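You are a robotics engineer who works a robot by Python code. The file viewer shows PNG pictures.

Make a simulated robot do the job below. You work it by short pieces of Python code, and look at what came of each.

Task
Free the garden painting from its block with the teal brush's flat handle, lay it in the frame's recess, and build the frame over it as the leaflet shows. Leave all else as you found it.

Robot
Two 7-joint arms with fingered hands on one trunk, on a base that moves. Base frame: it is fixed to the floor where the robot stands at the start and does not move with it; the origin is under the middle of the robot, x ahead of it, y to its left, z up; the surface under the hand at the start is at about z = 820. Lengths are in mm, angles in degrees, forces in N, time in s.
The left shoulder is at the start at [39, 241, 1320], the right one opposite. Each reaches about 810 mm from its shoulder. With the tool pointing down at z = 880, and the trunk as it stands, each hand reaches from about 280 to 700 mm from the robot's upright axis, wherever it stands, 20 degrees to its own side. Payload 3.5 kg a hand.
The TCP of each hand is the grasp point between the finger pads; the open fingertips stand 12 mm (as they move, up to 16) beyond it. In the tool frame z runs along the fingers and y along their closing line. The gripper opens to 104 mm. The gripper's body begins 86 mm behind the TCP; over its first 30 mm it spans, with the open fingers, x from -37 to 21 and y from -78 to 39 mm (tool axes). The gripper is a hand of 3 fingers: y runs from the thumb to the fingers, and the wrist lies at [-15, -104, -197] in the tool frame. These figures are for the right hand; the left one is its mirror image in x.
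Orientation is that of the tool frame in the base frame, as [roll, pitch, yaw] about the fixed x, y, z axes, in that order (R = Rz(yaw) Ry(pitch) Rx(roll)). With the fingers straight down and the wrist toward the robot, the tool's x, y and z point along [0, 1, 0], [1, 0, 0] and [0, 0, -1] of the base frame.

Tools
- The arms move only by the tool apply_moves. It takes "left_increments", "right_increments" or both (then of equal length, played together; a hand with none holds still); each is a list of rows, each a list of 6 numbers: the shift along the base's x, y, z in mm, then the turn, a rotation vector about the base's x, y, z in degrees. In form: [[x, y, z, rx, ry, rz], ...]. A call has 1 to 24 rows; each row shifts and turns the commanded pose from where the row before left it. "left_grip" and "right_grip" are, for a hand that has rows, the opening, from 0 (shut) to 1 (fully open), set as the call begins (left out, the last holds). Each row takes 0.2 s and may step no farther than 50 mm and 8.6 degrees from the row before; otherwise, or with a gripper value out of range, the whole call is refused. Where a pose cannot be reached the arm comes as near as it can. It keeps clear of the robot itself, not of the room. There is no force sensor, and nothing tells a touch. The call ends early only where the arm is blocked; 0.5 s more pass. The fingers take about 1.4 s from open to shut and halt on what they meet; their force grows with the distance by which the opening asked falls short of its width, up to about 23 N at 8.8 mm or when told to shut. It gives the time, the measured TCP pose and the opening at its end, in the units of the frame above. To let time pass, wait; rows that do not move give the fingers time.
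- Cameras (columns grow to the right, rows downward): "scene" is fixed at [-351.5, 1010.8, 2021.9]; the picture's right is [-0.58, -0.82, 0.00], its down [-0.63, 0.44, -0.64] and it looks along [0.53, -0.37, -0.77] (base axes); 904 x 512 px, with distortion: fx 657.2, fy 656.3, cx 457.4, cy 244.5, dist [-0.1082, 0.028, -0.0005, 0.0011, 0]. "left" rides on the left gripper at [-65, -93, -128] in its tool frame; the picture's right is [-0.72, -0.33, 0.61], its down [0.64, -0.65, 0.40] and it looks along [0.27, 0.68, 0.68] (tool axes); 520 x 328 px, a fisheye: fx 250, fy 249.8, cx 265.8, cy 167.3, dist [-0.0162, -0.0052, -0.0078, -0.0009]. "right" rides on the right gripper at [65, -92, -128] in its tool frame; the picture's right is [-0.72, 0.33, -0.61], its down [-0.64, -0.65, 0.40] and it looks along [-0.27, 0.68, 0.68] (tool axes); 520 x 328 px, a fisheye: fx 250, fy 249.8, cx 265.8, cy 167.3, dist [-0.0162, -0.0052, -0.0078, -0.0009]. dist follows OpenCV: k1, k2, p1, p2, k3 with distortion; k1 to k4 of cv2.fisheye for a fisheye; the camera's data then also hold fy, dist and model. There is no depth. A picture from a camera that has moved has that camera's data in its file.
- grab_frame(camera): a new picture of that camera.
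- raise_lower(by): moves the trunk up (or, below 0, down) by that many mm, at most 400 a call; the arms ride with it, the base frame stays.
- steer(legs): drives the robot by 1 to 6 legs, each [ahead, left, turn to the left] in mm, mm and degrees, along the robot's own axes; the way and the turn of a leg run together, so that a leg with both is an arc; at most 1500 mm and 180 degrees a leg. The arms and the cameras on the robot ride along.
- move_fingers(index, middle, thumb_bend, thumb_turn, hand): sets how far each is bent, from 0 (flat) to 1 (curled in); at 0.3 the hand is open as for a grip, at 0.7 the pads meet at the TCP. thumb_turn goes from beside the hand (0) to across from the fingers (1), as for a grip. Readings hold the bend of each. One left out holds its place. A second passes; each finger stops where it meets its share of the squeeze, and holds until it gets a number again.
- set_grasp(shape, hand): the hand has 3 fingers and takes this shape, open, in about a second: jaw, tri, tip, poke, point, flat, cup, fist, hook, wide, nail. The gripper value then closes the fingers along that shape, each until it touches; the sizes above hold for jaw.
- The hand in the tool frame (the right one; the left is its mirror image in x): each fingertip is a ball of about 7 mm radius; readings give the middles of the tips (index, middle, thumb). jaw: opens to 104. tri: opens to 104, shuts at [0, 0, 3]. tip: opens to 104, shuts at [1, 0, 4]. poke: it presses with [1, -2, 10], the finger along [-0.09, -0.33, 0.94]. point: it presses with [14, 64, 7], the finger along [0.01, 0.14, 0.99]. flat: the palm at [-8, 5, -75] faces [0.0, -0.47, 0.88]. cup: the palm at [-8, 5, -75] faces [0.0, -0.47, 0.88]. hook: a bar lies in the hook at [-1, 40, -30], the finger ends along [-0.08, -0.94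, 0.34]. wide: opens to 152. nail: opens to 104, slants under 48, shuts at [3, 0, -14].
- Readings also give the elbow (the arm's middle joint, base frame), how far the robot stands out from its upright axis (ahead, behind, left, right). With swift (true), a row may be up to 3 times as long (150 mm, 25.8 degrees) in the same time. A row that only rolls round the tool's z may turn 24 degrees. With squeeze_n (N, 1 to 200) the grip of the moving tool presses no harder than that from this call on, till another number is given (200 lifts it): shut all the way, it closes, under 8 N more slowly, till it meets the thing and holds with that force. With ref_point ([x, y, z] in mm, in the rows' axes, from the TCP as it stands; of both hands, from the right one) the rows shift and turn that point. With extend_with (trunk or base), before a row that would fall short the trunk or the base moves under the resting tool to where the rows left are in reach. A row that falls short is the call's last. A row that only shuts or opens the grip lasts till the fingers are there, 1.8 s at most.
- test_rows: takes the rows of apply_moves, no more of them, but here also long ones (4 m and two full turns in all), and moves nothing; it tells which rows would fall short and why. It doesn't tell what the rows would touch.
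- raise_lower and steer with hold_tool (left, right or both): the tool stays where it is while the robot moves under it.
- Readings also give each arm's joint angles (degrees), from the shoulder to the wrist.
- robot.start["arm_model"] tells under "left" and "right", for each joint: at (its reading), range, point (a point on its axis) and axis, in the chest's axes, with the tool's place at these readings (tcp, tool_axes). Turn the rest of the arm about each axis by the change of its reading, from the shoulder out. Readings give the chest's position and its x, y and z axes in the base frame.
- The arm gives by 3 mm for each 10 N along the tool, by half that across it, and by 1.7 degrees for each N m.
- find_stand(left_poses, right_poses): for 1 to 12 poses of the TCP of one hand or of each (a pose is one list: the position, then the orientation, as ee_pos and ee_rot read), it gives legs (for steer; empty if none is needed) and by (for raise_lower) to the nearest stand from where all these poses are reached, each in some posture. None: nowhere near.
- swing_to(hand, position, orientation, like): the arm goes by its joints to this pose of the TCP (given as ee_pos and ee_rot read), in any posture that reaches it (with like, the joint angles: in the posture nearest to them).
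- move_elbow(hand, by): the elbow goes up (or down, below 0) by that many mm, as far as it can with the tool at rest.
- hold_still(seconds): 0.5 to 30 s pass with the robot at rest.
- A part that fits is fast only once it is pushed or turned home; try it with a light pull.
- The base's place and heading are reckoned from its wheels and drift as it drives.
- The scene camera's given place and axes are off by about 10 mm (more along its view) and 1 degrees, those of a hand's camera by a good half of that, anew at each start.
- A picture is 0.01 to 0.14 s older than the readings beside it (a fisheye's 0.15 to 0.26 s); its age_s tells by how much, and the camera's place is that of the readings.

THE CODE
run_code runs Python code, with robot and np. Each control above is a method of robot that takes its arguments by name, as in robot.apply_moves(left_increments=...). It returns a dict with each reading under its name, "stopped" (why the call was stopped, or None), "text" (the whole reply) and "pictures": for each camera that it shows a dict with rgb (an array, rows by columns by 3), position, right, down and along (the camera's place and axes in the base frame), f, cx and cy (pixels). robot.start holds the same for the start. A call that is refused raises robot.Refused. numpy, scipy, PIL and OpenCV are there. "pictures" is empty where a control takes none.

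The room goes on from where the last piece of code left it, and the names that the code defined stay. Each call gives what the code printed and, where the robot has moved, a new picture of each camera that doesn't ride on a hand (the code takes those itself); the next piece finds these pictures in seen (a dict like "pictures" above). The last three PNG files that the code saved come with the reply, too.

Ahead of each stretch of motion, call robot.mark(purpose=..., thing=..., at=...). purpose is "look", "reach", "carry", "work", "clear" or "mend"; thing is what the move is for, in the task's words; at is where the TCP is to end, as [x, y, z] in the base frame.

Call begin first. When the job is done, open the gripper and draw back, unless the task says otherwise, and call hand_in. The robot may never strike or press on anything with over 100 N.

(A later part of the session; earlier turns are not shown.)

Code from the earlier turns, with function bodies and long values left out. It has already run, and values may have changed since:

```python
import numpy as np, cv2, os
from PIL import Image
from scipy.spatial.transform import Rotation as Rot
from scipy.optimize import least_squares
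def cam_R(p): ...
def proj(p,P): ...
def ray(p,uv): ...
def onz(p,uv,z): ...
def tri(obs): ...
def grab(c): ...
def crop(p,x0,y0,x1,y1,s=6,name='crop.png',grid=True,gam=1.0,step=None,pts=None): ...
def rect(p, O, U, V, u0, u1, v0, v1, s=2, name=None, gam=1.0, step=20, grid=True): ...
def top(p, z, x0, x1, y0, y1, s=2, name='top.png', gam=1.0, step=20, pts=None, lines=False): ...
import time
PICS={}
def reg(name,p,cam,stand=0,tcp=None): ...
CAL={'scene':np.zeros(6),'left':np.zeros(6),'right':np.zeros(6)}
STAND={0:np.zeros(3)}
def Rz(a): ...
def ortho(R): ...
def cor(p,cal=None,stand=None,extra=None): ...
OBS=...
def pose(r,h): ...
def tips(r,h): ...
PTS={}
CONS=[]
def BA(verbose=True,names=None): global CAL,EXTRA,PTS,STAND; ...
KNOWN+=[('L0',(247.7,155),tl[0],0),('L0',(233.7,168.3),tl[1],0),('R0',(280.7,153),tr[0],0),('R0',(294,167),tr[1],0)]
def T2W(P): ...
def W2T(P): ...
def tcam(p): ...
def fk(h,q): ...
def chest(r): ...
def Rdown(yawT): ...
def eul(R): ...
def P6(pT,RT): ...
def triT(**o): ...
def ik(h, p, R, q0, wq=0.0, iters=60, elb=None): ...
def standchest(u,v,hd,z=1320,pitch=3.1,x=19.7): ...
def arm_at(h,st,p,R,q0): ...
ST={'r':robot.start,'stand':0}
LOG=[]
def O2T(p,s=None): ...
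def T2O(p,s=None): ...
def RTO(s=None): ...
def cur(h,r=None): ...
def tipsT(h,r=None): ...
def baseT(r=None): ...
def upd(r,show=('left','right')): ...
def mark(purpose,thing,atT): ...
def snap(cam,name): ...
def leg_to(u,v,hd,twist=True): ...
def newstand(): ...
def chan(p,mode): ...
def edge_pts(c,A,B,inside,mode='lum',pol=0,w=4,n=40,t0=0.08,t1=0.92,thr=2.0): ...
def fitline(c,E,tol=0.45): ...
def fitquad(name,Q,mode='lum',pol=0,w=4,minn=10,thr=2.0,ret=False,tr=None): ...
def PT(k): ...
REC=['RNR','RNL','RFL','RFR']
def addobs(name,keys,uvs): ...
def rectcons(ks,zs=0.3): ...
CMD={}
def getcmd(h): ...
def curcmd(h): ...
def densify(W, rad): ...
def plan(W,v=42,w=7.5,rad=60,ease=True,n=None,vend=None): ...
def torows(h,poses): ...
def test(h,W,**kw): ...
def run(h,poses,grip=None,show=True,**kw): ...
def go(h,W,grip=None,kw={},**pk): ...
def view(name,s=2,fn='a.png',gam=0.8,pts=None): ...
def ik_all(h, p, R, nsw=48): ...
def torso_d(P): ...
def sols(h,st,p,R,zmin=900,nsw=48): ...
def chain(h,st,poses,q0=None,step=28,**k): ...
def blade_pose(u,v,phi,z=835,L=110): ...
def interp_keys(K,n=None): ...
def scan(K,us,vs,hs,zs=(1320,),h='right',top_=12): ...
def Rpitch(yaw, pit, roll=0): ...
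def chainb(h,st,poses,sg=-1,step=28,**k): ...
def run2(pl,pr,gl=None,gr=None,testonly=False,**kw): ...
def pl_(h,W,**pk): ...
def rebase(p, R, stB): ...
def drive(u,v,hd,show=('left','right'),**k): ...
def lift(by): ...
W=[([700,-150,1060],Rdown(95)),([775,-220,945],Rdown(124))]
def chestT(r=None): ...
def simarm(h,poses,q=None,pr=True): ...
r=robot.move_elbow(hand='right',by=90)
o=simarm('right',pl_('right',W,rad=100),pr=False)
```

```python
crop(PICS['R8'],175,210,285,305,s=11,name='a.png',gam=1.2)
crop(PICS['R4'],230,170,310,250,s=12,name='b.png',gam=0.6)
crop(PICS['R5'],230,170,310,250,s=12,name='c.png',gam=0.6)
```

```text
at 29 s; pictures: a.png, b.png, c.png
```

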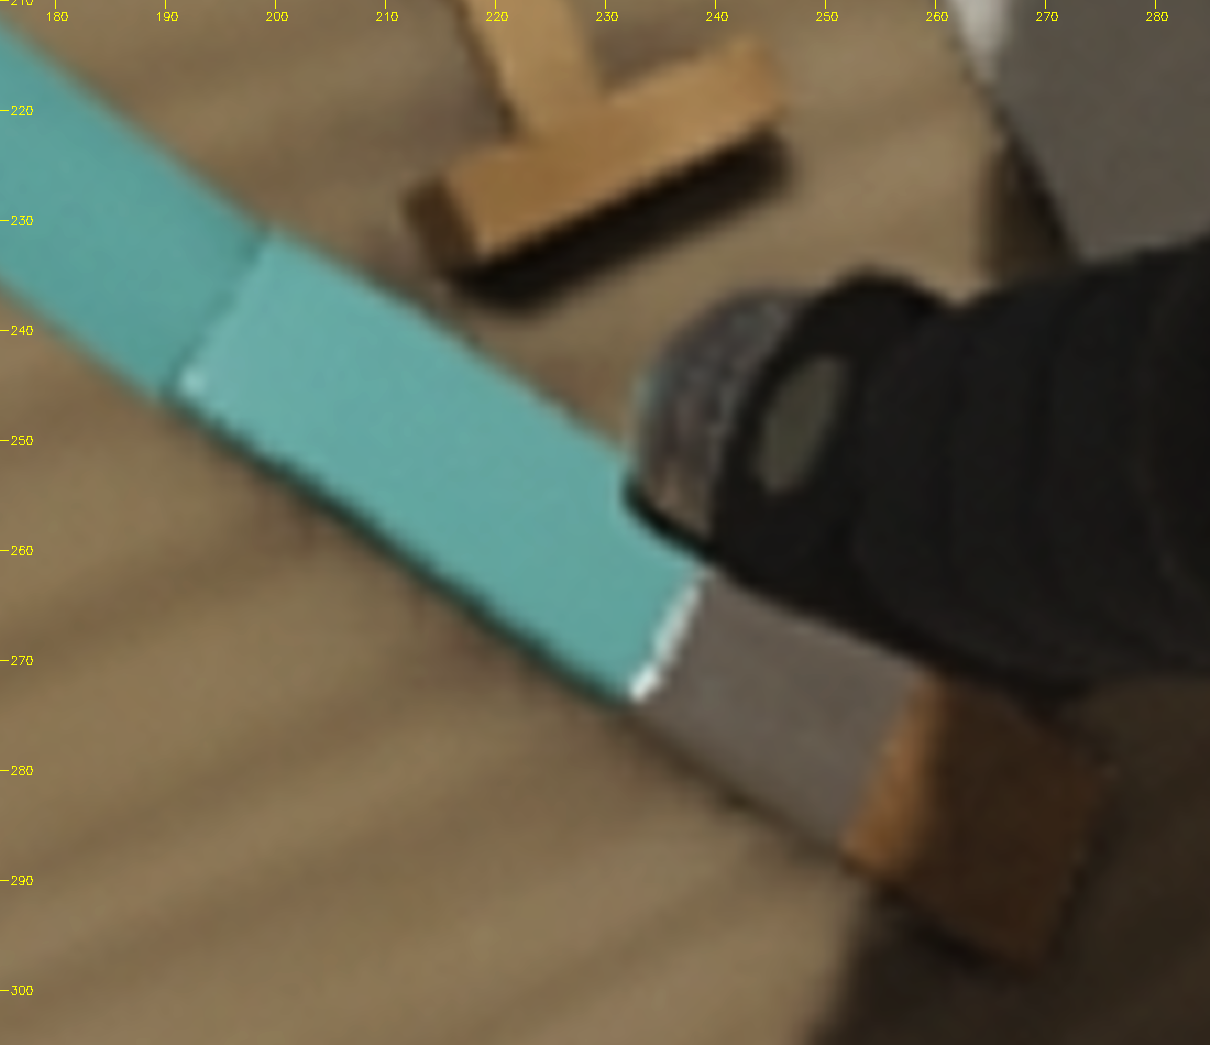

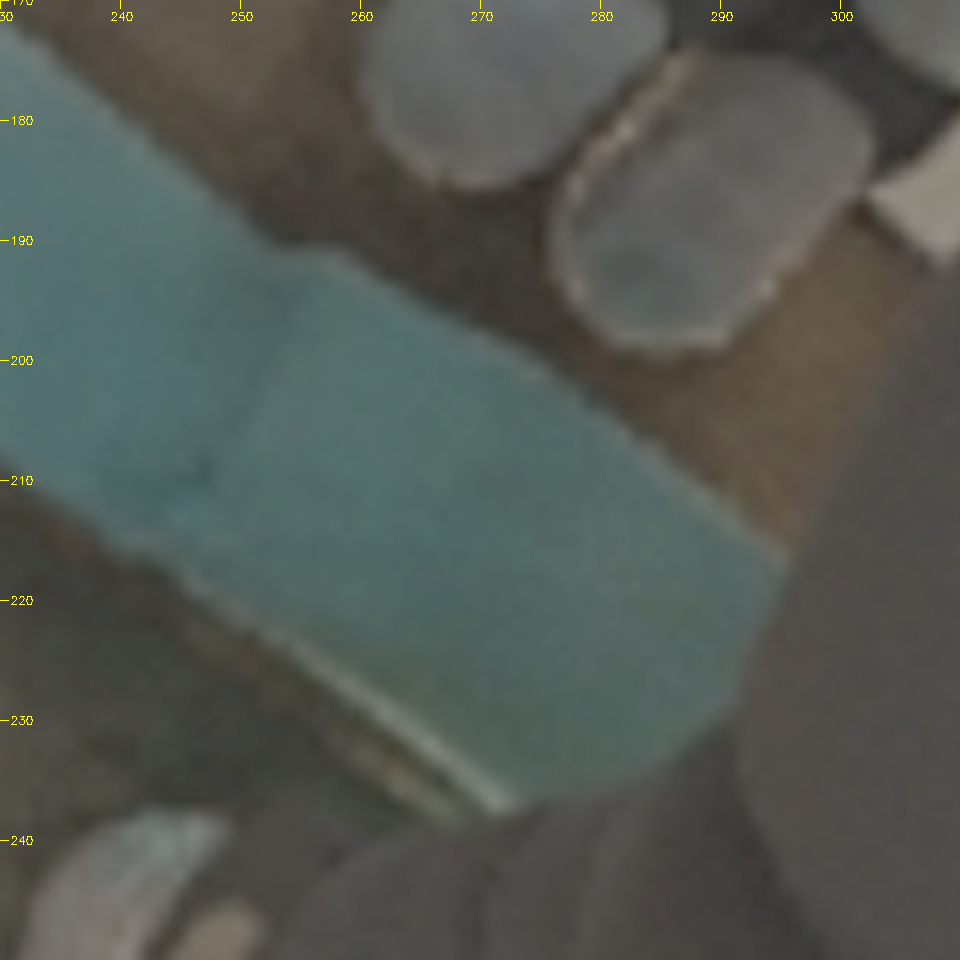

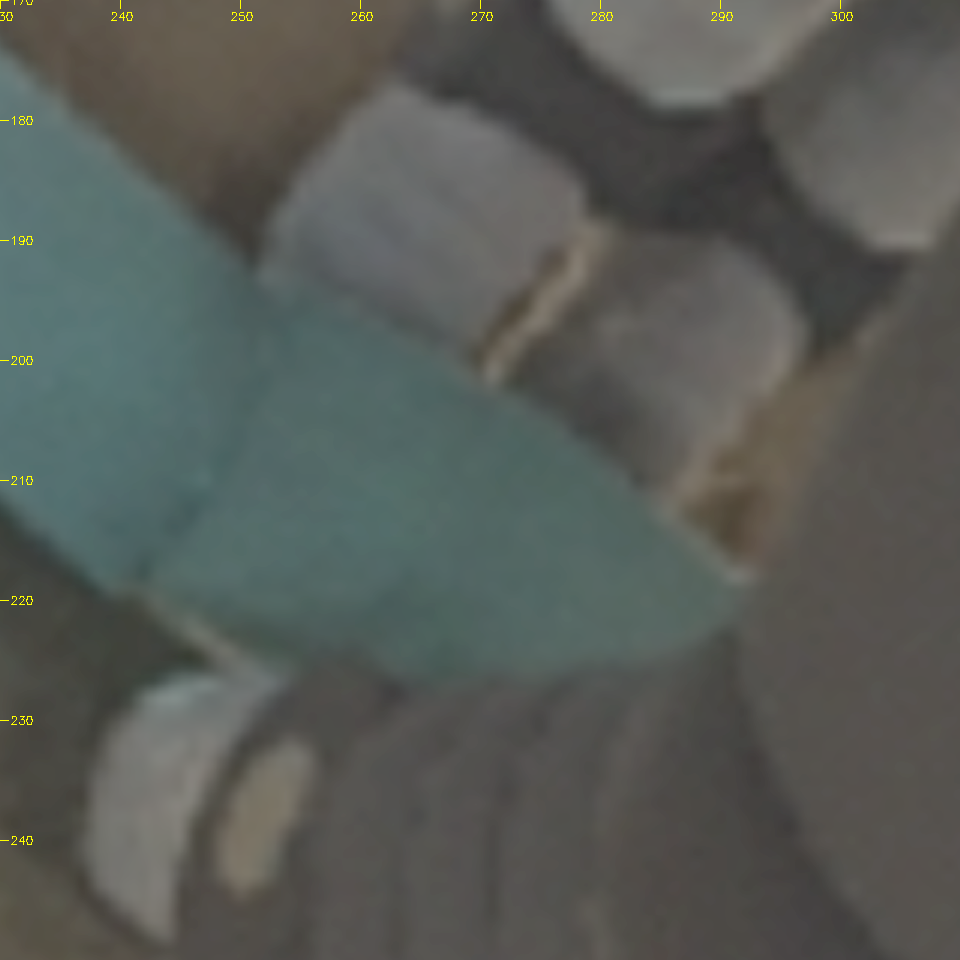

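```python
axb=np.array([0.834,0.551,0]); G=np.array([770,-217.5,0])+39*axb
go('right',[([G[0]+2,G[1]-3,862],Rdown(123.4))],grip=0.33,v=30)
snap('right','R9')
crop(PICS['R8'],110,140,260,250,s=7,name='a.png',gam=0.9)
crop(PICS['R9'],100,80,340,290,s=5,name='b.png',gam=0.8)
top(tcam('R9'),821.5,660,880,-300,-130,s=5,name='c.png',step=10,gam=0.7,pts=tipsT('right'))
```

```text
right t 30.3 [ 804.5 -198.   862.8] z [-0.006 -0.004 -1.   ] y [-0.552  0.834  0.   ] w 31.9 elb [ 641. -307. 1204.] q [60, 73, -97, 44, 150, -74, -126]
   err [-0.1  1.   0.8] [-0.22  0.33  0.13]
at 30 s; pictures: scene, a.png, b.png, c.png
```

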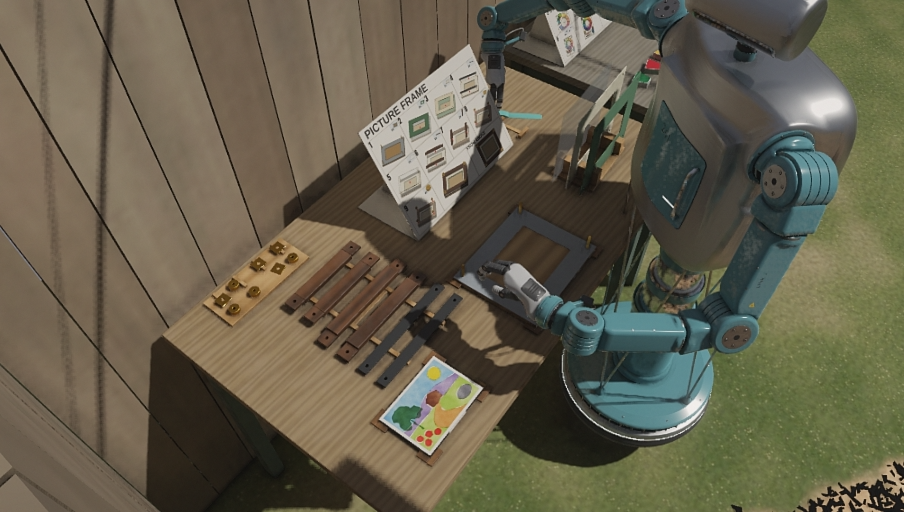

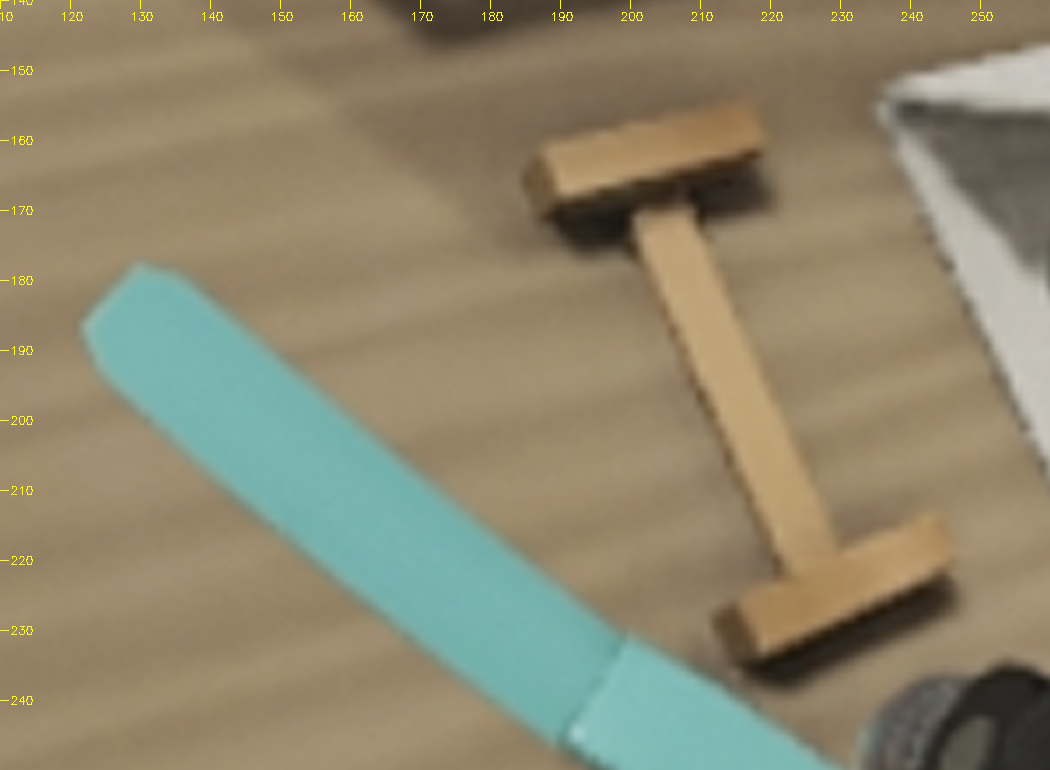

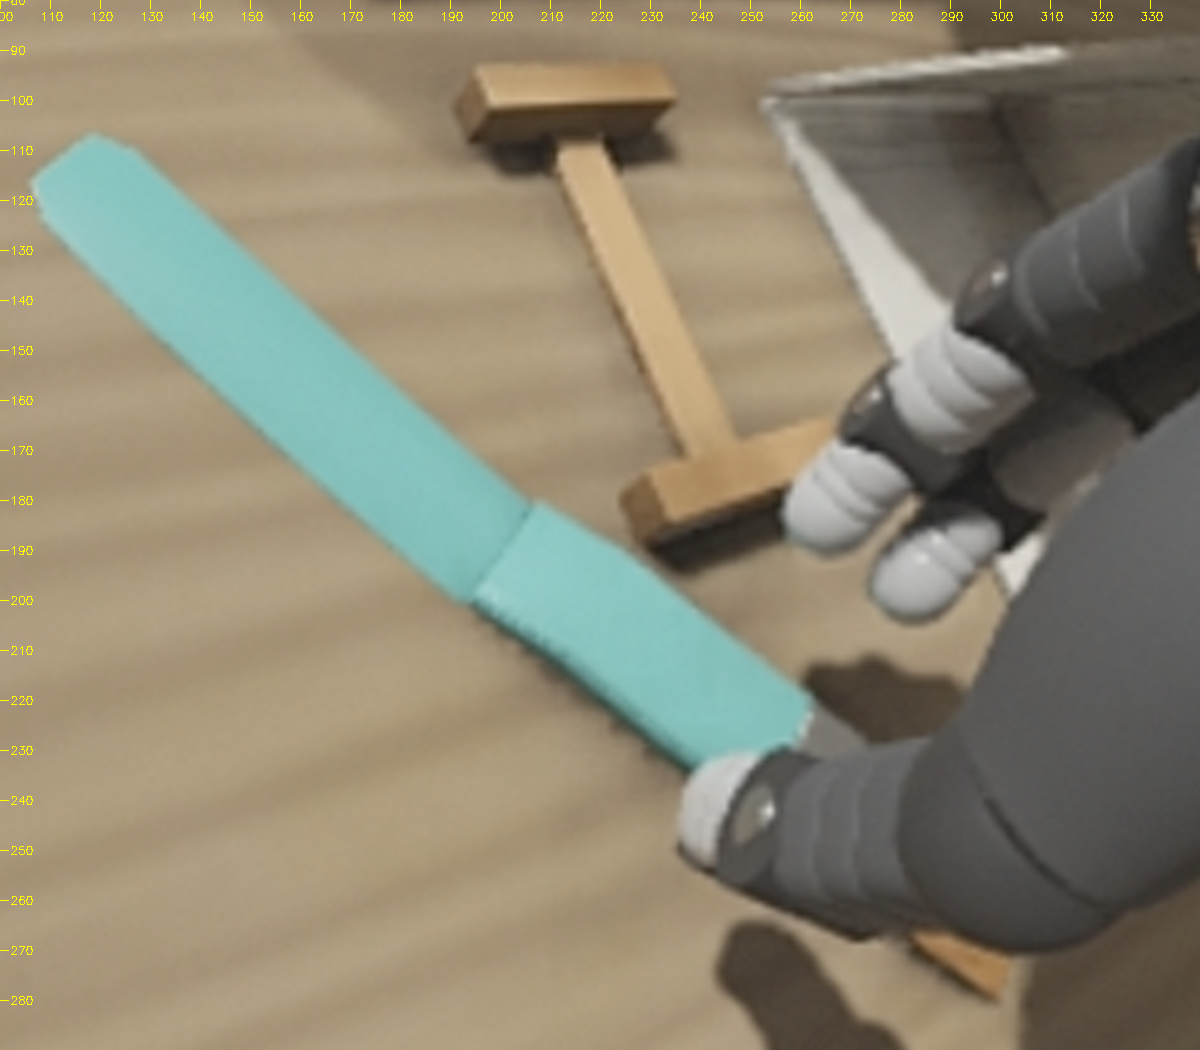

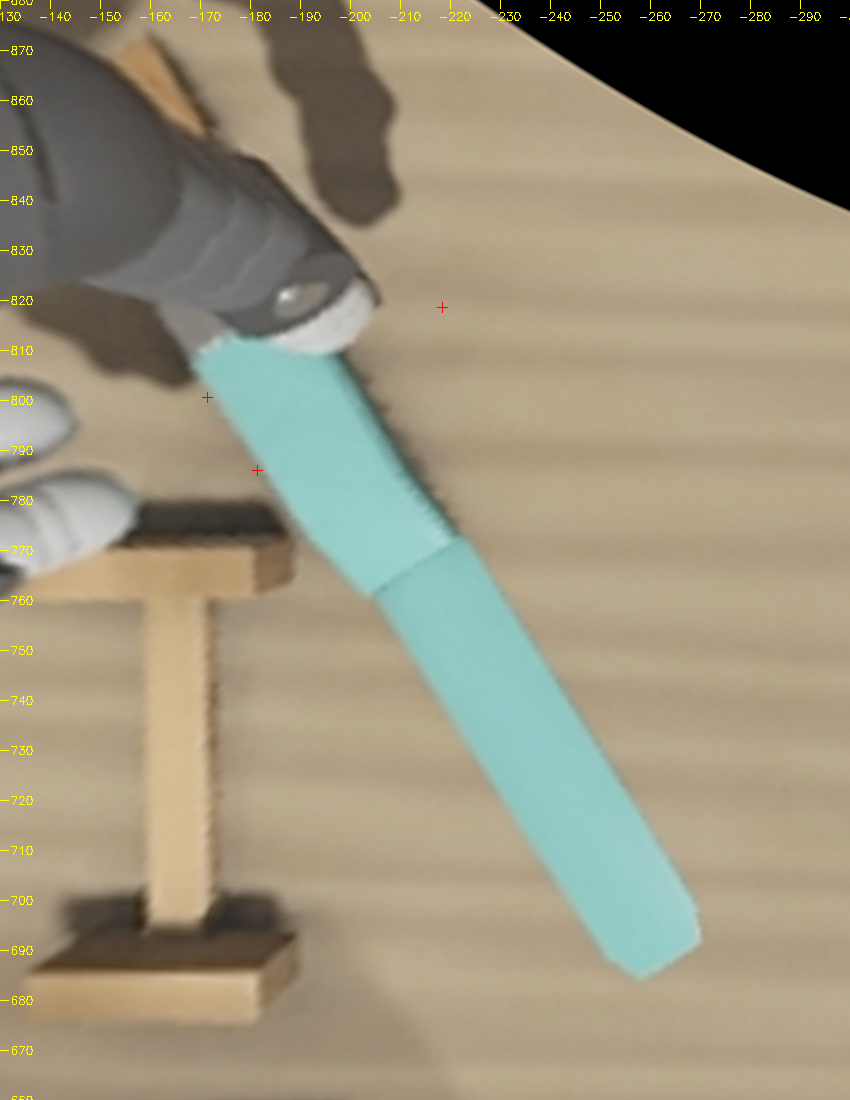

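```python
RK=['r_nl','r_fl','r_nr','r_fr','r_nrb','r_frb']
addobs('R2',RK[:4],[(164.5,174),(170,179.7),(143.2,199.5),(150,205.7)])
addobs('R3',RK,[(192.7,158),(201,166),(161,197.5),(170.5,206.5),(159,202),(168.5,211)])
addobs('R4',RK,[(210,140.3),(219,149),(174.5,183.5),(186,194),(170.5,191),(182,201)])
addobs('R8',RK,[(216.5,154.5),(219.3,160.5),(187,161.5),(189.7,168.3),(184.5,165.3),(187.3,171.5)])
addobs('R9',RK,[(231,92.7),(235,100),(195,93),(198,101.3),(191,100),(194.3,108.3)])
addobs('R8',['t2a','t2b'],[(129.7,177.5),(121.7,186.7)]); addobs('R9',['t2a','t2b'],[(118,106.7),(106,116.5)])
addobs('R4',['btip'],[(135.7,109.3)])
OBS.pop('rest1L'); PTS.pop('rest1L')
addobs('R8',REC,fitquad('R8',[PT(k) for k in REC],'rb',1,w=4))
sol=BA()
for k in RK+['t2a','t2b','btip','RFR']: print(k,PT(k).round(1))
for n in EXTRA: print(n,EXTRA[n].round(2))
for n in PICS:
    if PICS[n]['cam']=='right' and PICS[n]['tcp'] is not None:
        p,R=PICS[n]['tcp']; print(n,(R.T@(PICS[n]['position']-p)).round(1),(R.T@PICS[n]['along']).round(4),(R.T@PICS[n]['right']).round(4),PICS[n]['age_s'])
crop(PICS['R8'],230,0,380,110,s=7,name='a.png',gam=0.7,pts=proj(tcam('R8'),[PT(k) for k in PTS]))
```

```text
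R8 [(38, np.float64(0.2)), (40, np.float64(0.14)), (37, np.float64(0.12)), (36, np.float64(0.08))] [[-4.4, 0.4], [-4.6, -0.4], [-3.7, -0.5], [-4.2, -0.6]]
  big R8 RFR [0.2 1. ]
  big R8 r_nr [ 0.5 -1.4]
  known S0 [-0.7  1.4]
  known S0 [-0.5  1.2]
  known S0 [-0.6  1.2]
  known R0 [-2.  -1.7]
  known R0 [-2.1 -2.7]
cost 110.01095629998538 437 201
scene [-5.93 -0.56  6.11  0.21  0.44  0.35]
left [ 3.27  0.26  4.02  0.52 -0.53 -0.45]
right [ 0.31  2.14  5.88  0.63  0.29 -0.09]
stand 1 [ 1.99  1.96 -1.73]
stand 2 [ 0.35  7.52 -2.5 ]
r_nl [ 684.4 -147.1  831.9]
r_fl [ 693.2 -147.4  831.8]
r_nr [ 683.6 -188.7  831. ]
r_fr [ 692.7 -189.1  830.8]
r_nrb [ 684.8 -189.1  821.9]
r_frb [ 694.  -189.6  822.3]
t2a [ 686.  -259.1  824.1]
t2b [ 693.5 -270.5  824. ]
btip [ 634.7 -168.2  832.1]
RFR [501.8 128.4 832.5]
L0 [-0.09  0.11  0.26  0.05  0.1  -0.03]
L1 [ 0.13 -0.05  0.01 -0.06 -0.06 -0.04]
L6 [-0.13 -0.02 -0.15  0.01 -0.01  0.04]
L7 [ 0.12 -0.03 -0.09  0.01 -0.03  0.02]
R0 [-0.35 -0.22  0.02 -0.02  0.06  0.06]
R1 [ 0.08 -0.09 -0.03 -0.07  0.    0.02]
R2 [ 0.01 -0.   -0.04 -0.02 -0.01 -0.02]
R3 [ 0.55  0.18 -0.03  0.02 -0.07  0.02]
R4 [-0.51  0.18 -0.01  0.03  0.06  0.01]
R6 [-0.22 -0.19 -0.12 -0.02  0.12 -0.06]
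R7 [ 0.09  0.29 -0.01  0.05 -0.01  0.08]
R8 [ 0.52 -1.14  0.2  -0.05 -0.65 -0.24]
R9 [-0.09  0.59  0.05  0.11  0.01  0.03]
R1 [  65.6  -94.3 -126.7] [-0.2686  0.683   0.6792] [-0.7201  0.3258 -0.6125] 0.202
R2 [  65.2  -92.9 -127.8] [-0.2684  0.6842  0.6781] [-0.7199  0.3253 -0.6132] 0.211
R3 [  66.   -93.7 -127.9] [-0.2684  0.6841  0.6782] [-0.7186  0.3266 -0.6138] 0.193
R4 [  64.6  -93.1 -130.4] [-0.2669  0.6836  0.6792] [-0.7202  0.3269 -0.6119] 0.208
R5 [  64.7  -93.  -130.4] [-0.2675  0.6833  0.6794] [-0.7198  0.327  -0.6123] 0.206
R6 [  64.1  -93.5 -127.3] [-0.2681  0.6848  0.6776] [-0.72    0.3248 -0.6131] 0.192
R7 [  65.4  -93.7 -127.9] [-0.2678  0.6826  0.6799] [-0.7197  0.3274 -0.6122] 0.209
R8 [  67.1  -91.6 -127.5] [-0.2707  0.6823  0.6791] [-0.7189  0.326  -0.6139] 0.203
R9 [  67.3  -92.9 -127.5] [-0.2694  0.6858  0.676 ] [-0.7172  0.3257 -0.6161] 0.218
at 30 s; pictures: a.png
```

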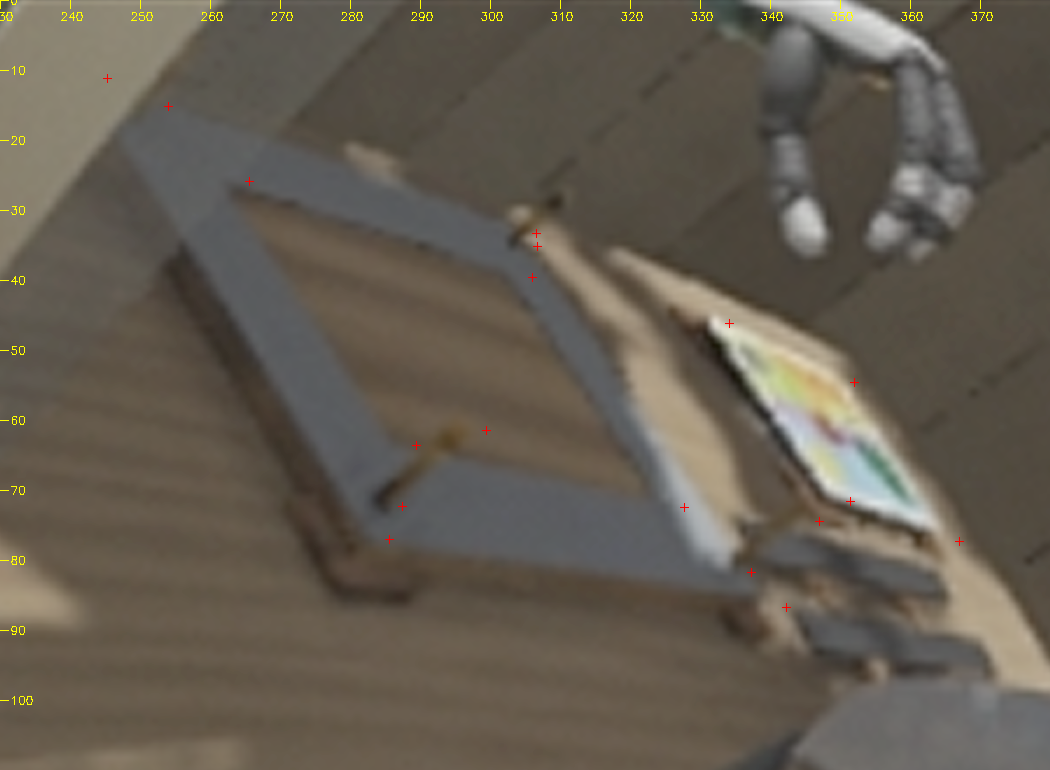

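```python
p=grab('right'); print(np.abs(p['rgb'].astype(int)-PICS['R9']['rgb']).mean(),p['position']-PICS['R9']['position'])
sh=cv2.phaseCorrelate(p['rgb'][80:200,100:240].mean(2),PICS['R9']['rgb'][80:200,100:240].mean(2)); print(sh)
RAW={n:dict(PICS[n]) for n in PICS}
MOUNT={}
def mounts():
    for h in('left','right'):
        ps=[];Rs=[]
        for n,q in RAW.items():
            if q['cam']==h and q['tcp'] is not None:
                p,R=q['tcp']; ps.append(R.T@(q['position']-p)); Rs.append(R.T@ortho(cam_R(q)).T)
        MOUNT[h]=(np.mean(ps,0),Rot.from_matrix(Rs).mean().as_matrix()); print(h,len(ps),MOUNT[h][0].round(2),np.std(ps,0).round(2),MOUNT[h][1].T.round(4).tolist())
RAW['L0']['tcp']=PICS['L0']['tcp']=pose(robot.start,'left'); RAW['R0']['tcp']=PICS['R0']['tcp']=pose(robot.start,'right')
mounts()
for r in LOG:
    cp,cR=chest(r); p,R,_,_=fk('right',r['right_joint angles']); pr,Rr=pose(r,'right')
    print(r['time'],r['chest position'],r['robot x, y, heading'],(cp+cR@p-pr).round(1),np.degrees(Rot.from_matrix(cR@R@Rr.T).as_rotvec()).round(2))
```

```text
2.7812187304565352 [0. 0. 0.]
((0.03574147218793655, -0.008182740846194747), 1.0224154491858743)
left 4 [ -64.21  -93.21 -128.88] [0.99 1.47 0.82] [[-0.7194, -0.3257, 0.6134], [0.6407, -0.6522, 0.4051], [0.2682, 0.6845, 0.6779]]
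right 10 [  65.28  -93.16 -128.27] [1.31 0.7  1.23] [[-0.7193, 0.3262, -0.6134], [-0.6407, -0.6527, 0.4042], [-0.2685, 0.6838, 0.6785]]
3.1 [140.5, 21.0, 1321.4] [132.1, 6.1, 56.5] [-0.4  0.9 -0.1] [-0.05  0.04 -0.03]
6.9 [140.3, 20.8, 1319.0] [132.2, 6.2, 56.5] [ 1.1  2.  -0.6] [ 0.14 -0.06 -0.03]
8.3 [140.3, 20.8, 1319.0] [132.2, 6.2, 56.5] [-0.1 -0.3 -0.1] [-0.08 -0.   -0.02]
9.6 [140.3, 20.8, 1319.0] [132.2, 6.2, 56.5] [0.  0.8 0.2] [-0.05  0.04  0.06]
11.3 [140.3, 20.8, 1319.0] [132.2, 6.2, 56.5] [0.4 0.5 0.5] [-0.05 -0.03 -0.05]
14.8 [139.2, 20.0, 1319.6] [132.2, 6.2, 56.5] [-0.6  0.5 -1.6] [-0.03 -0.05 -0.03]
18.7 [170.4, 4.3, 1319.8] [162.6, -14.2, 70.4] [-2.1 -0.9 -1.6] [-0.12  0.05  0.04]
19.9 [175.2, 12.7, 1275.8] [162.7, -14.3, 70.4] [ 0.6  0.7 -0.1] [ 0.03  0.06 -0.09]
25.7 [175.3, 12.9, 1276.1] [162.7, -14.3, 70.4] [0.5 0.5 0.1] [-0.08  0.01  0.03]
28.8 [174.9, 12.6, 1272.5] [162.7, -14.3, 70.4] [-1.8 -0.7 -0.9] [-0.05  0.01 -0.09]
30.3 [174.4, 12.6, 1274.8] [162.7, -14.3, 70.4] [-1.1 -0.2 -1.1] [0.14 0.07 0.05]
at 30 s; pictures: none, as the robot has not moved
```

```python
MOUNT={'right':(np.array([65.2,-93.0,-128.3]),MOUNT['right'][1]),'left':(np.array([-65.0,-93.1,-128.4]),MOUNT['left'][1])}
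def avgpose(L,w=None):
    w=np.ones(len(L)) if w is None else np.array(w,float)
    return np.average([l[0] for l in L],0,w),Rot.from_matrix([l[1] for l in L]).mean(w).as_matrix()
def meas(h,r=None,pic=None):
    r=r or ST['r']; cp,cR=chest(r); p,R,_,_=fk(h,r[h+'_joint angles']); L=[pose(r,h),(cp+cR@p,cR@R)]
    if pic is not None:
        Rt=ortho(cam_R(pic)).T@MOUNT[h][1].T; L.append((pic['position']-Rt@MOUNT[h][0],Rt))
    return avgpose(L)
NS={'left':0,'right':0}; FREE={'left':True,'right':True}
def getcmd(h):
    if h in CMD and CMD[h][2]==ST['stand']: return CMD[h][0].copy(),CMD[h][1].copy()
    p,R=meas(h); CMD[h]=(p,R,ST['stand']); NS[h]=1; return p.copy(),R.copy()
def learn(h,free=True):
    FREE[h]=free
    if h not in CMD or not free: return
    p,R=meas(h); c=CMD[h]
    if np.linalg.norm(p-c[0])>4: FREE[h]=False; return
    NS[h]+=1; g=max(1/NS[h],0.2); CMD[h]=(*avgpose([(p,R),c[:2]],[g,1-g]),c[2])
def est(h,pic=None):
    m=meas(h,None,pic)
    if FREE[h] and h in CMD and CMD[h][2]==ST['stand'] and NS[h]>1: return avgpose([m,CMD[h][:2]],[0.55,0.45])
    return m
def cur(h,r=None):
    p,R=est(h) if r is None else meas(h,r); return O2T(p),RTO().T@R
def tipsT(h,r=None):
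    p,R=cur(h,r); return p+np.array((r or ST['r'])[h+'_fingertips'])@R.T
def setcam(q,h,p,R):
    q['tcp']=(p,R); C=(R@MOUNT[h][1]).T; q.update(position=p+R@MOUNT[h][0],right=C[0],down=C[1],along=C[2])
def snap(cam,name):
    p=grab(cam); q=reg(name,p,cam,ST['stand'])
    if cam!='scene':
        RAW[name]=dict(q); RAW[name]['tcp']=pose(ST['r'],cam); setcam(q,cam,*est(cam,p)); q['tips']=np.array(ST['r'][cam+'_fingertips'])
    return q
for n,q in RAW.items():
    if q['cam']!='scene':
        h=q['cam']; Rt=ortho(cam_R(q)).T@MOUNT[h][1].T
        setcam(PICS[n],h,*avgpose([q['tcp'],(q['position']-Rt@MOUNT[h][0],Rt)]))
def run(h,poses,grip=None,show=True,free=True,**kw):
    while poses:
        k=len(poses) if len(poses)<=24 else int(np.ceil(len(poses)/np.ceil(len(poses)/24)))
        rows,end=torows(h,poses[:k]); a={h+'_increments':rows}
        if grip is not None: a[h+'_grip']=float(grip)
        r=robot.apply_moves(**a,**kw); ST['r']=r; CMD[h]=(end[0],end[1],ST['stand']); poses=poses[k:]; grip=None
        p,R=meas(h); e=p-end[0]; er=np.degrees(Rot.from_matrix(R@end[1].T).as_rotvec())
        if r.get('stopped') or np.linalg.norm(e)>8:
            FREE[h]=False; upd(r,(h,)); print('!! err',e.round(1),er.round(1),r['text'][:400])
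            if r.get('stopped'): CMD.pop(h,None)
            return r
        learn(h,free)
    upd(r,(h,) if show else ()); 
    if show: print('   err',(RTO().T@e).round(1),(RTO().T@er).round(2))
    return r
def go(h,W,grip=None,kw={},free=True,**pk):
    return run(h,plan([curcmd(h)]+[(np.array(a,float),b) for a,b in W],**pk),grip,free=free,**kw)
_run2=run2
def run2(pl,pr,gl=None,gr=None,testonly=False,free=(True,True),**kw):
    r=_run2(pl,pr,gl,gr,testonly,**kw)
    if not testonly: learn('left',free[0]); learn('right',free[1])
    return r
NS['right']=2; learn('right')
for k in OBS: OBS[k].pop('R8',None)
for k in('t2a','t2b'): OBS.pop(k); PTS.pop(k)
import inspect
SIG=np.array([.5,.5,.5,.08,.08,.08])
def BA(verbose=True,fixed=False):
    global CAL,STAND,PTS,EXTRA
    keys=[k for k in OBS if len(OBS[k])>=2]
    for k in keys:
        if k not in PTS: PTS[k]=tri([(cor(n),uv) for n,uv in OBS[k].items()])[0]
    st=[s for s in STAND if s!=0]
    pn=sorted({n for k in keys for n in OBS[k] if PICS[n]['cam']!='scene'}|{k[0] for k in KNOWN if PICS[k[0]]['cam']!='scene'})
    x0=np.concatenate([CAL['scene'],CAL['left'],CAL['right']]+[STAND[s] for s in st]+[EXTRA.get(n,np.zeros(6)) for n in pn]+[PTS[k] for k in keys])
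    bypic={}
    for i,k in enumerate(keys):
        for n,uv in OBS[k].items(): bypic.setdefault(n,[]).append((i,uv))
    bp={n:([i for i,_ in l],np.array([uv for _,uv in l])) for n,l in bypic.items()}
    S0_={s:STAND[s].copy() for s in st}
    def unpack(x):
        cal={'scene':x[0:6],'left':x[6:12],'right':x[12:18]}; o=18
        sd={0:np.zeros(3)}
        for s in st: sd[s]=x[o:o+3]; o+=3
        ex={}
        for n in pn: ex[n]=x[o:o+6]; o+=6
        return cal,sd,ex,x[o:].reshape(-1,3)
    def res(x,rep=False):
        cal,sd,ex,P=unpack(x); out=[]
        for n,(ii,uv) in bp.items():
            e=proj(cor(n,cal,sd,ex.get(n)),P[ii])-uv; out.append(e.ravel()/0.4)
            if rep:
                for i,ee in zip(ii,e):
                    if np.abs(ee).max()>1.0: print('  big',n,keys[i],ee.round(1))
        for n,uv,X,s in KNOWN:
            Xw=Rz(sd[s][2])@X+np.array([sd[s][0],sd[s][1],0])
            e=proj(cor(n,cal,sd,None),Xw)[0]-uv; out.append(e/1.3)
            if rep and np.abs(e).max()>1.8: print('  known',n,e.round(1))
        out.append(cal['scene']/np.array([8,8,14,.8,.8,.8]))
        for h in('left','right'): out.append(cal[h]/np.array([3,3,4,.5,.5,.5]))
        for s in st: out.append((sd[s]-S0_[s])/np.array([40,40,3]))
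        for n in pn: out.append(ex[n]/(SIG*PICS[n].get('sig',1)))
        D=dict(PTS); D.update(zip(keys,P))
        for f in CONS: out.append(np.atleast_1d(f(D)))
        return np.concatenate(out)
    # sparsity by probing
    r0=res(x0); Sp=np.zeros((len(r0),len(x0)),bool)
    for j in range(len(x0)):
        x=x0.copy(); x[j]+=1e-3; Sp[:,j]=res(x)!=r0
    from scipy.optimize._numdiff import approx_derivative,group_columns
    from scipy.sparse import csc_matrix
    Ss=csc_matrix(Sp); g=group_columns(Ss)
    jac=lambda x: approx_derivative(res,x,abs_step=1e-5,method='2-point',sparsity=(Ss,g)).toarray()
    sol=least_squares(res,x0,jac=jac,loss='soft_l1',f_scale=2,x_scale='jac',max_nfev=25,ftol=1e-5)
    cal,sd,ex,P=unpack(sol.x); CAL=cal; STAND=sd; EXTRA=ex; PTS.update(dict(zip(keys,P)))
    if verbose:
        res(sol.x,True); print('cost',round(sol.cost,1),len(sol.fun),len(sol.x))
        for k in CAL: print(k,CAL[k].round(2))
        print('stand',ST['stand'],STAND[ST['stand']].round(2))
    return sol
KNOWN=[k for k in KNOWN if k[0]=='S0']
def knowntip(n,uv,i,tp=None):
    p,R=PICS[n]['tcp']; KNOWN.append((n,uv,p+R@np.array(tp if tp is not None else PICS[n]['tips'][i]),PICS[n]['stand']))
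knowntip('L0',(247.7,155),0,[-6.1,58.2,3.3]);knowntip('L0',(233.7,168.3),0,[11,58.8,4.4]);knowntip('R0',(280.7,153),0,[6,57.7,2.4]);knowntip('R0',(294,167),0,[-10.7,59.1,4.1])
t=time.time(); sol=BA(); print(time.time()-t)
for k in RK+['btip','RFR','aNR','tabFR']: print(k,PT(k).round(1))
for n in EXTRA: print(n,EXTRA[n].round(2))
print(ST['r']['right_fingertips'],proj(tcam('R9'),tipsT('right')))
print(onz(tcam('R9'),[(118,106.7),(106,116.5),(207,180),(194,200)],823))
```

```text
cost 54.7 403 189
scene [-5.53 -1.32  5.33  0.22  0.49  0.23]
left [ 2.27  0.93  4.24  0.45 -0.49 -0.46]
right [ 0.85  1.66  6.01  0.62  0.36 -0.07]
stand 2 [ 2.62  5.01 -2.33]
0.765080451965332
r_nl [ 684.5 -145.6  831.3]
r_fl [ 693.4 -145.7  830.9]
r_nr [ 683.7 -187.4  830.6]
r_fr [ 692.9 -187.8  830.3]
r_nrb [ 684.8 -187.8  821.4]
r_frb [ 694.2 -188.2  821.3]
btip [ 635.  -167.4  832.5]
RFR [503.  128.8 832.5]
aNR [335.6 542.  831.8]
tabFR [ 972.6 -408.1  822.4]
L0 [-0.21  0.21  0.16  0.03  0.07 -0.03]
L1 [ 0.26 -0.02  0.12 -0.03 -0.05 -0.05]
L6 [-0.1  -0.26 -0.11  0.   -0.02  0.07]
L7 [ 0.07  0.04 -0.12  0.   -0.    0.01]
R0 [ 0.04  0.1   0.02  0.01 -0.02  0.03]
R1 [ 0.11  0.04 -0.17 -0.02  0.04  0.04]
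R2 [ 0.11 -0.09  0.19  0.01 -0.04 -0.03]
R3 [ 0.47  0.23 -0.31  0.01 -0.02  0.02]
R4 [-0.25  0.03  0.22  0.01  0.01 -0.01]
R6 [-0.36 -0.15 -0.08  0.01  0.03 -0.03]
R7 [-0.02  0.01  0.18 -0.    0.   -0.02]
R9 [-0.02  0.02  0.01  0.    0.   -0.  ]
[[6.1, 24.0, 3.8], [-11.5, 24.3, 3.6], [-0.5, -24.9, 2.9]] [[265.7870609  183.93728827]
 [283.16106037 198.09812567]
 [248.16594517 245.48837737]]
[[ 686.26760555 -258.49475089  823.        ]
 [ 693.90418596 -270.03275624  823.        ]
 [ 762.21203859 -204.40711944  823.        ]
 [ 774.12616133 -221.97638921  823.        ]]
at 30 s; pictures: none, as the robot has not moved
```

```python
go('right',[([802.5,-192.6,845],Rdown(123.2)),([802.5,-192.6,832.6],Rdown(123.2))],v=9,rad=5,free=False)
snap('right','R10')
p,R=curcmd('right'); r=run('right',[(p,R)],grip=0.0,free=False,squeeze_n=12)
print(r['right_fingertips'],r['right_bend'])
snap('right','R11')
if r['right_grip_width']>15:
    r=go('right',[(p+[0,0,14],R)],v=5)
    print(r['right_fingertips'],r['right_bend'])
    snap('right','R12')
ims=[crop(PICS[n],90,60,330,280,s=3,name='a.png',gam=0.8) for n in('R10','R11','R12') if n in PICS]
Image.fromarray(np.hstack(ims)).save('a.png')
```

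```text
right t 31.7 [ 802.8 -191.6  832.5] z [ 0.003  0.003 -1.   ] y [-0.551  0.834  0.001] w 32.0 elb [ 635. -288. 1178.] q [50, 67, -84, 37, 146, -75, -128]
   err [ 0.3  1.  -0.1] [ 0.18 -0.15  0.26]
right t 32.4 [ 803.3 -191.2  832.6] z [ 0.002  0.004 -1.   ] y [-0.551  0.834  0.002] w 13.9 elb [ 634. -291. 1177.] q [50, 67, -84, 37, 146, -75, -127]
   err [0.8 1.4 0. ] [ 0.2  -0.12  0.24]
[[6.5, 15.9, 5.2], [-11.1, 15.5, 4.8], [-0.2, -18.9, 3.5]] [0.62, 0.63, 0.63, 1.0]
at 32 s; pictures: scene, a.png
```

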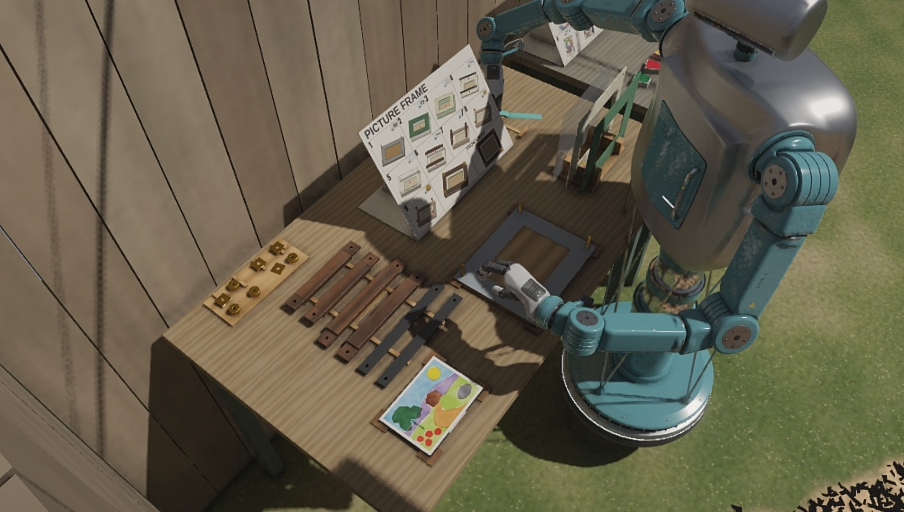

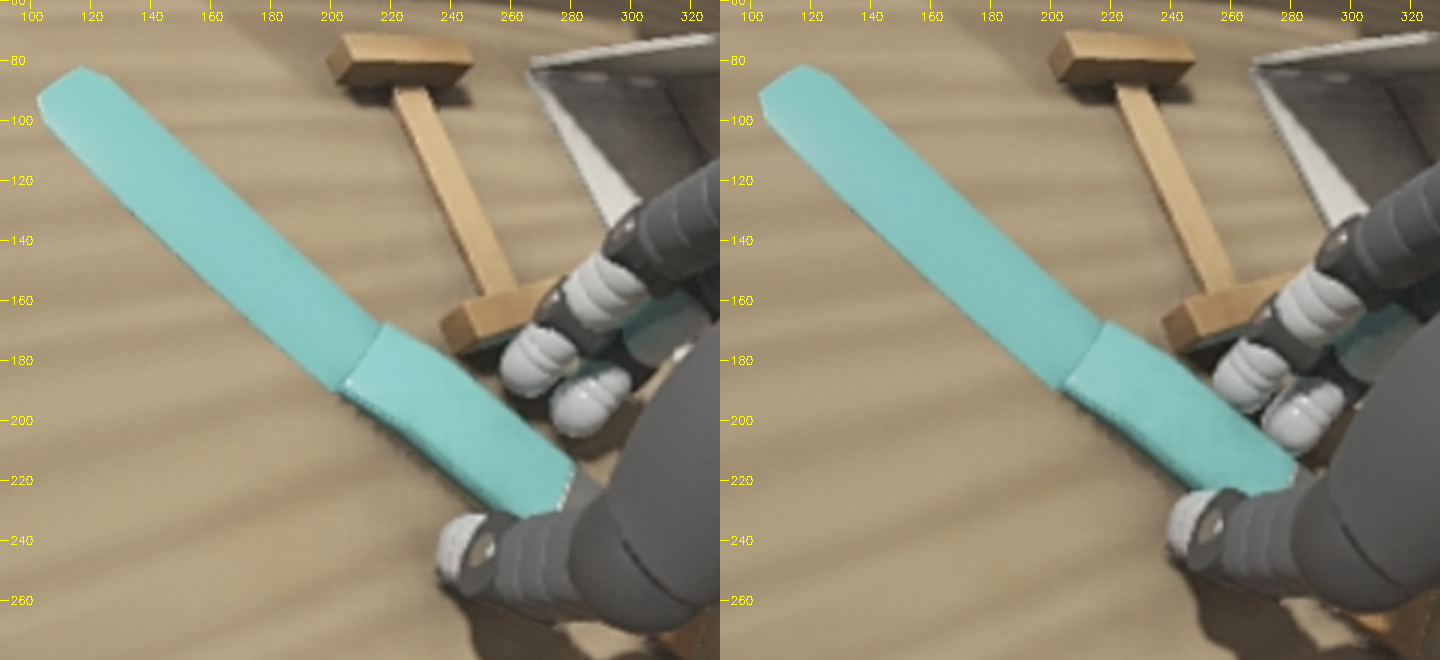

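```python
snap('right','R12')
a=crop(PICS['R10'],200,150,310,265,s=8,name='a.png',gam=0.9)
b=crop(PICS['R12'],200,150,310,265,s=8,name='a.png',gam=0.9)
Image.fromarray(np.hstack([a,b])).save('a.png')
print(onz(tcam('R10'),[(117,82),(102.3,93)],823))
```

```text
[[ 687.1421444  -257.44071942  823.        ]
 [ 695.49396178 -269.3051175   823.        ]]
at 32 s; pictures: a.png
```

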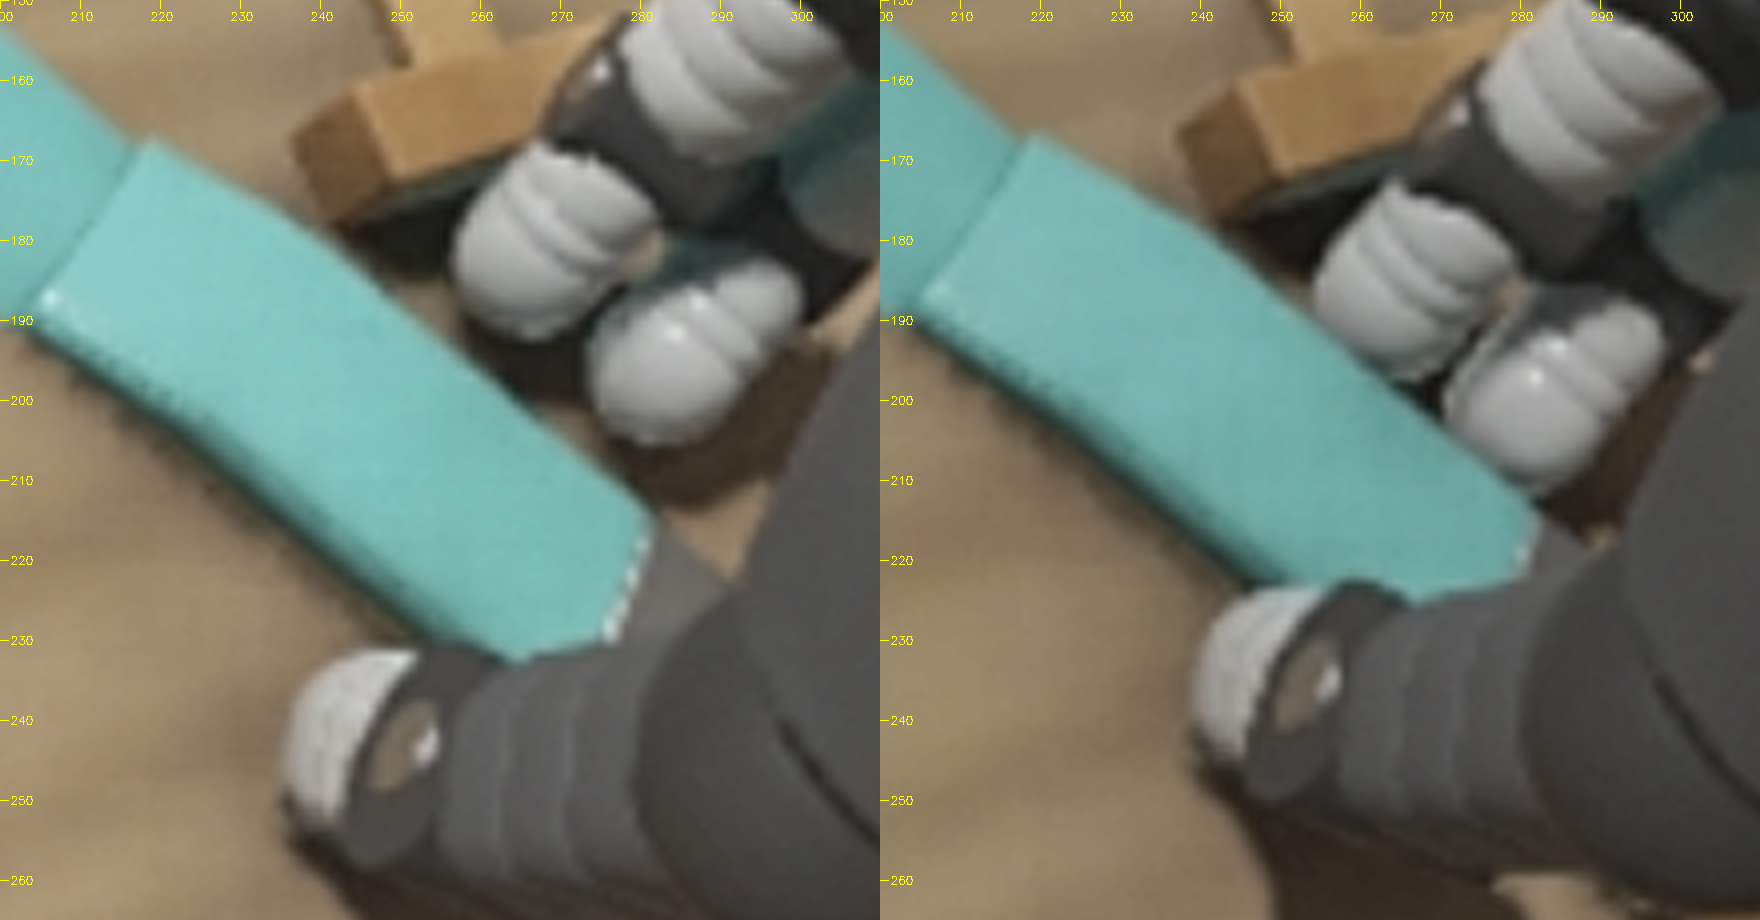

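```python
p,R=curcmd('right')
r=go('right',[(p+[0,0,15],R)],v=5)
print(r['right_fingertips'],r['right_bend'])
snap('right','R13')
ims=[crop(PICS[n],90,60,330,280,s=3.5,name='a.png',gam=0.8) for n in('R12','R13') if n in PICS]
Image.fromarray(np.hstack(ims)).save('a.png')
```

```text
right t 33.9 [ 803.  -192.9  848. ] z [ 0.002  0.002 -1.   ] y [-0.55   0.835  0.001] w 2.1 elb [ 635. -304. 1190.] q [52, 71, -84, 42, 145, -74, -125]
   err [ 0.7 -0.4  0.5] [ 0.18 -0.16  0.24]
[[5.8, 6.7, 3.6], [-11.3, 8.1, 3.7], [0.1, -8.7, 3.2]] [0.69, 0.7, 0.68, 1.0]
at 34 s; pictures: scene, a.png
```

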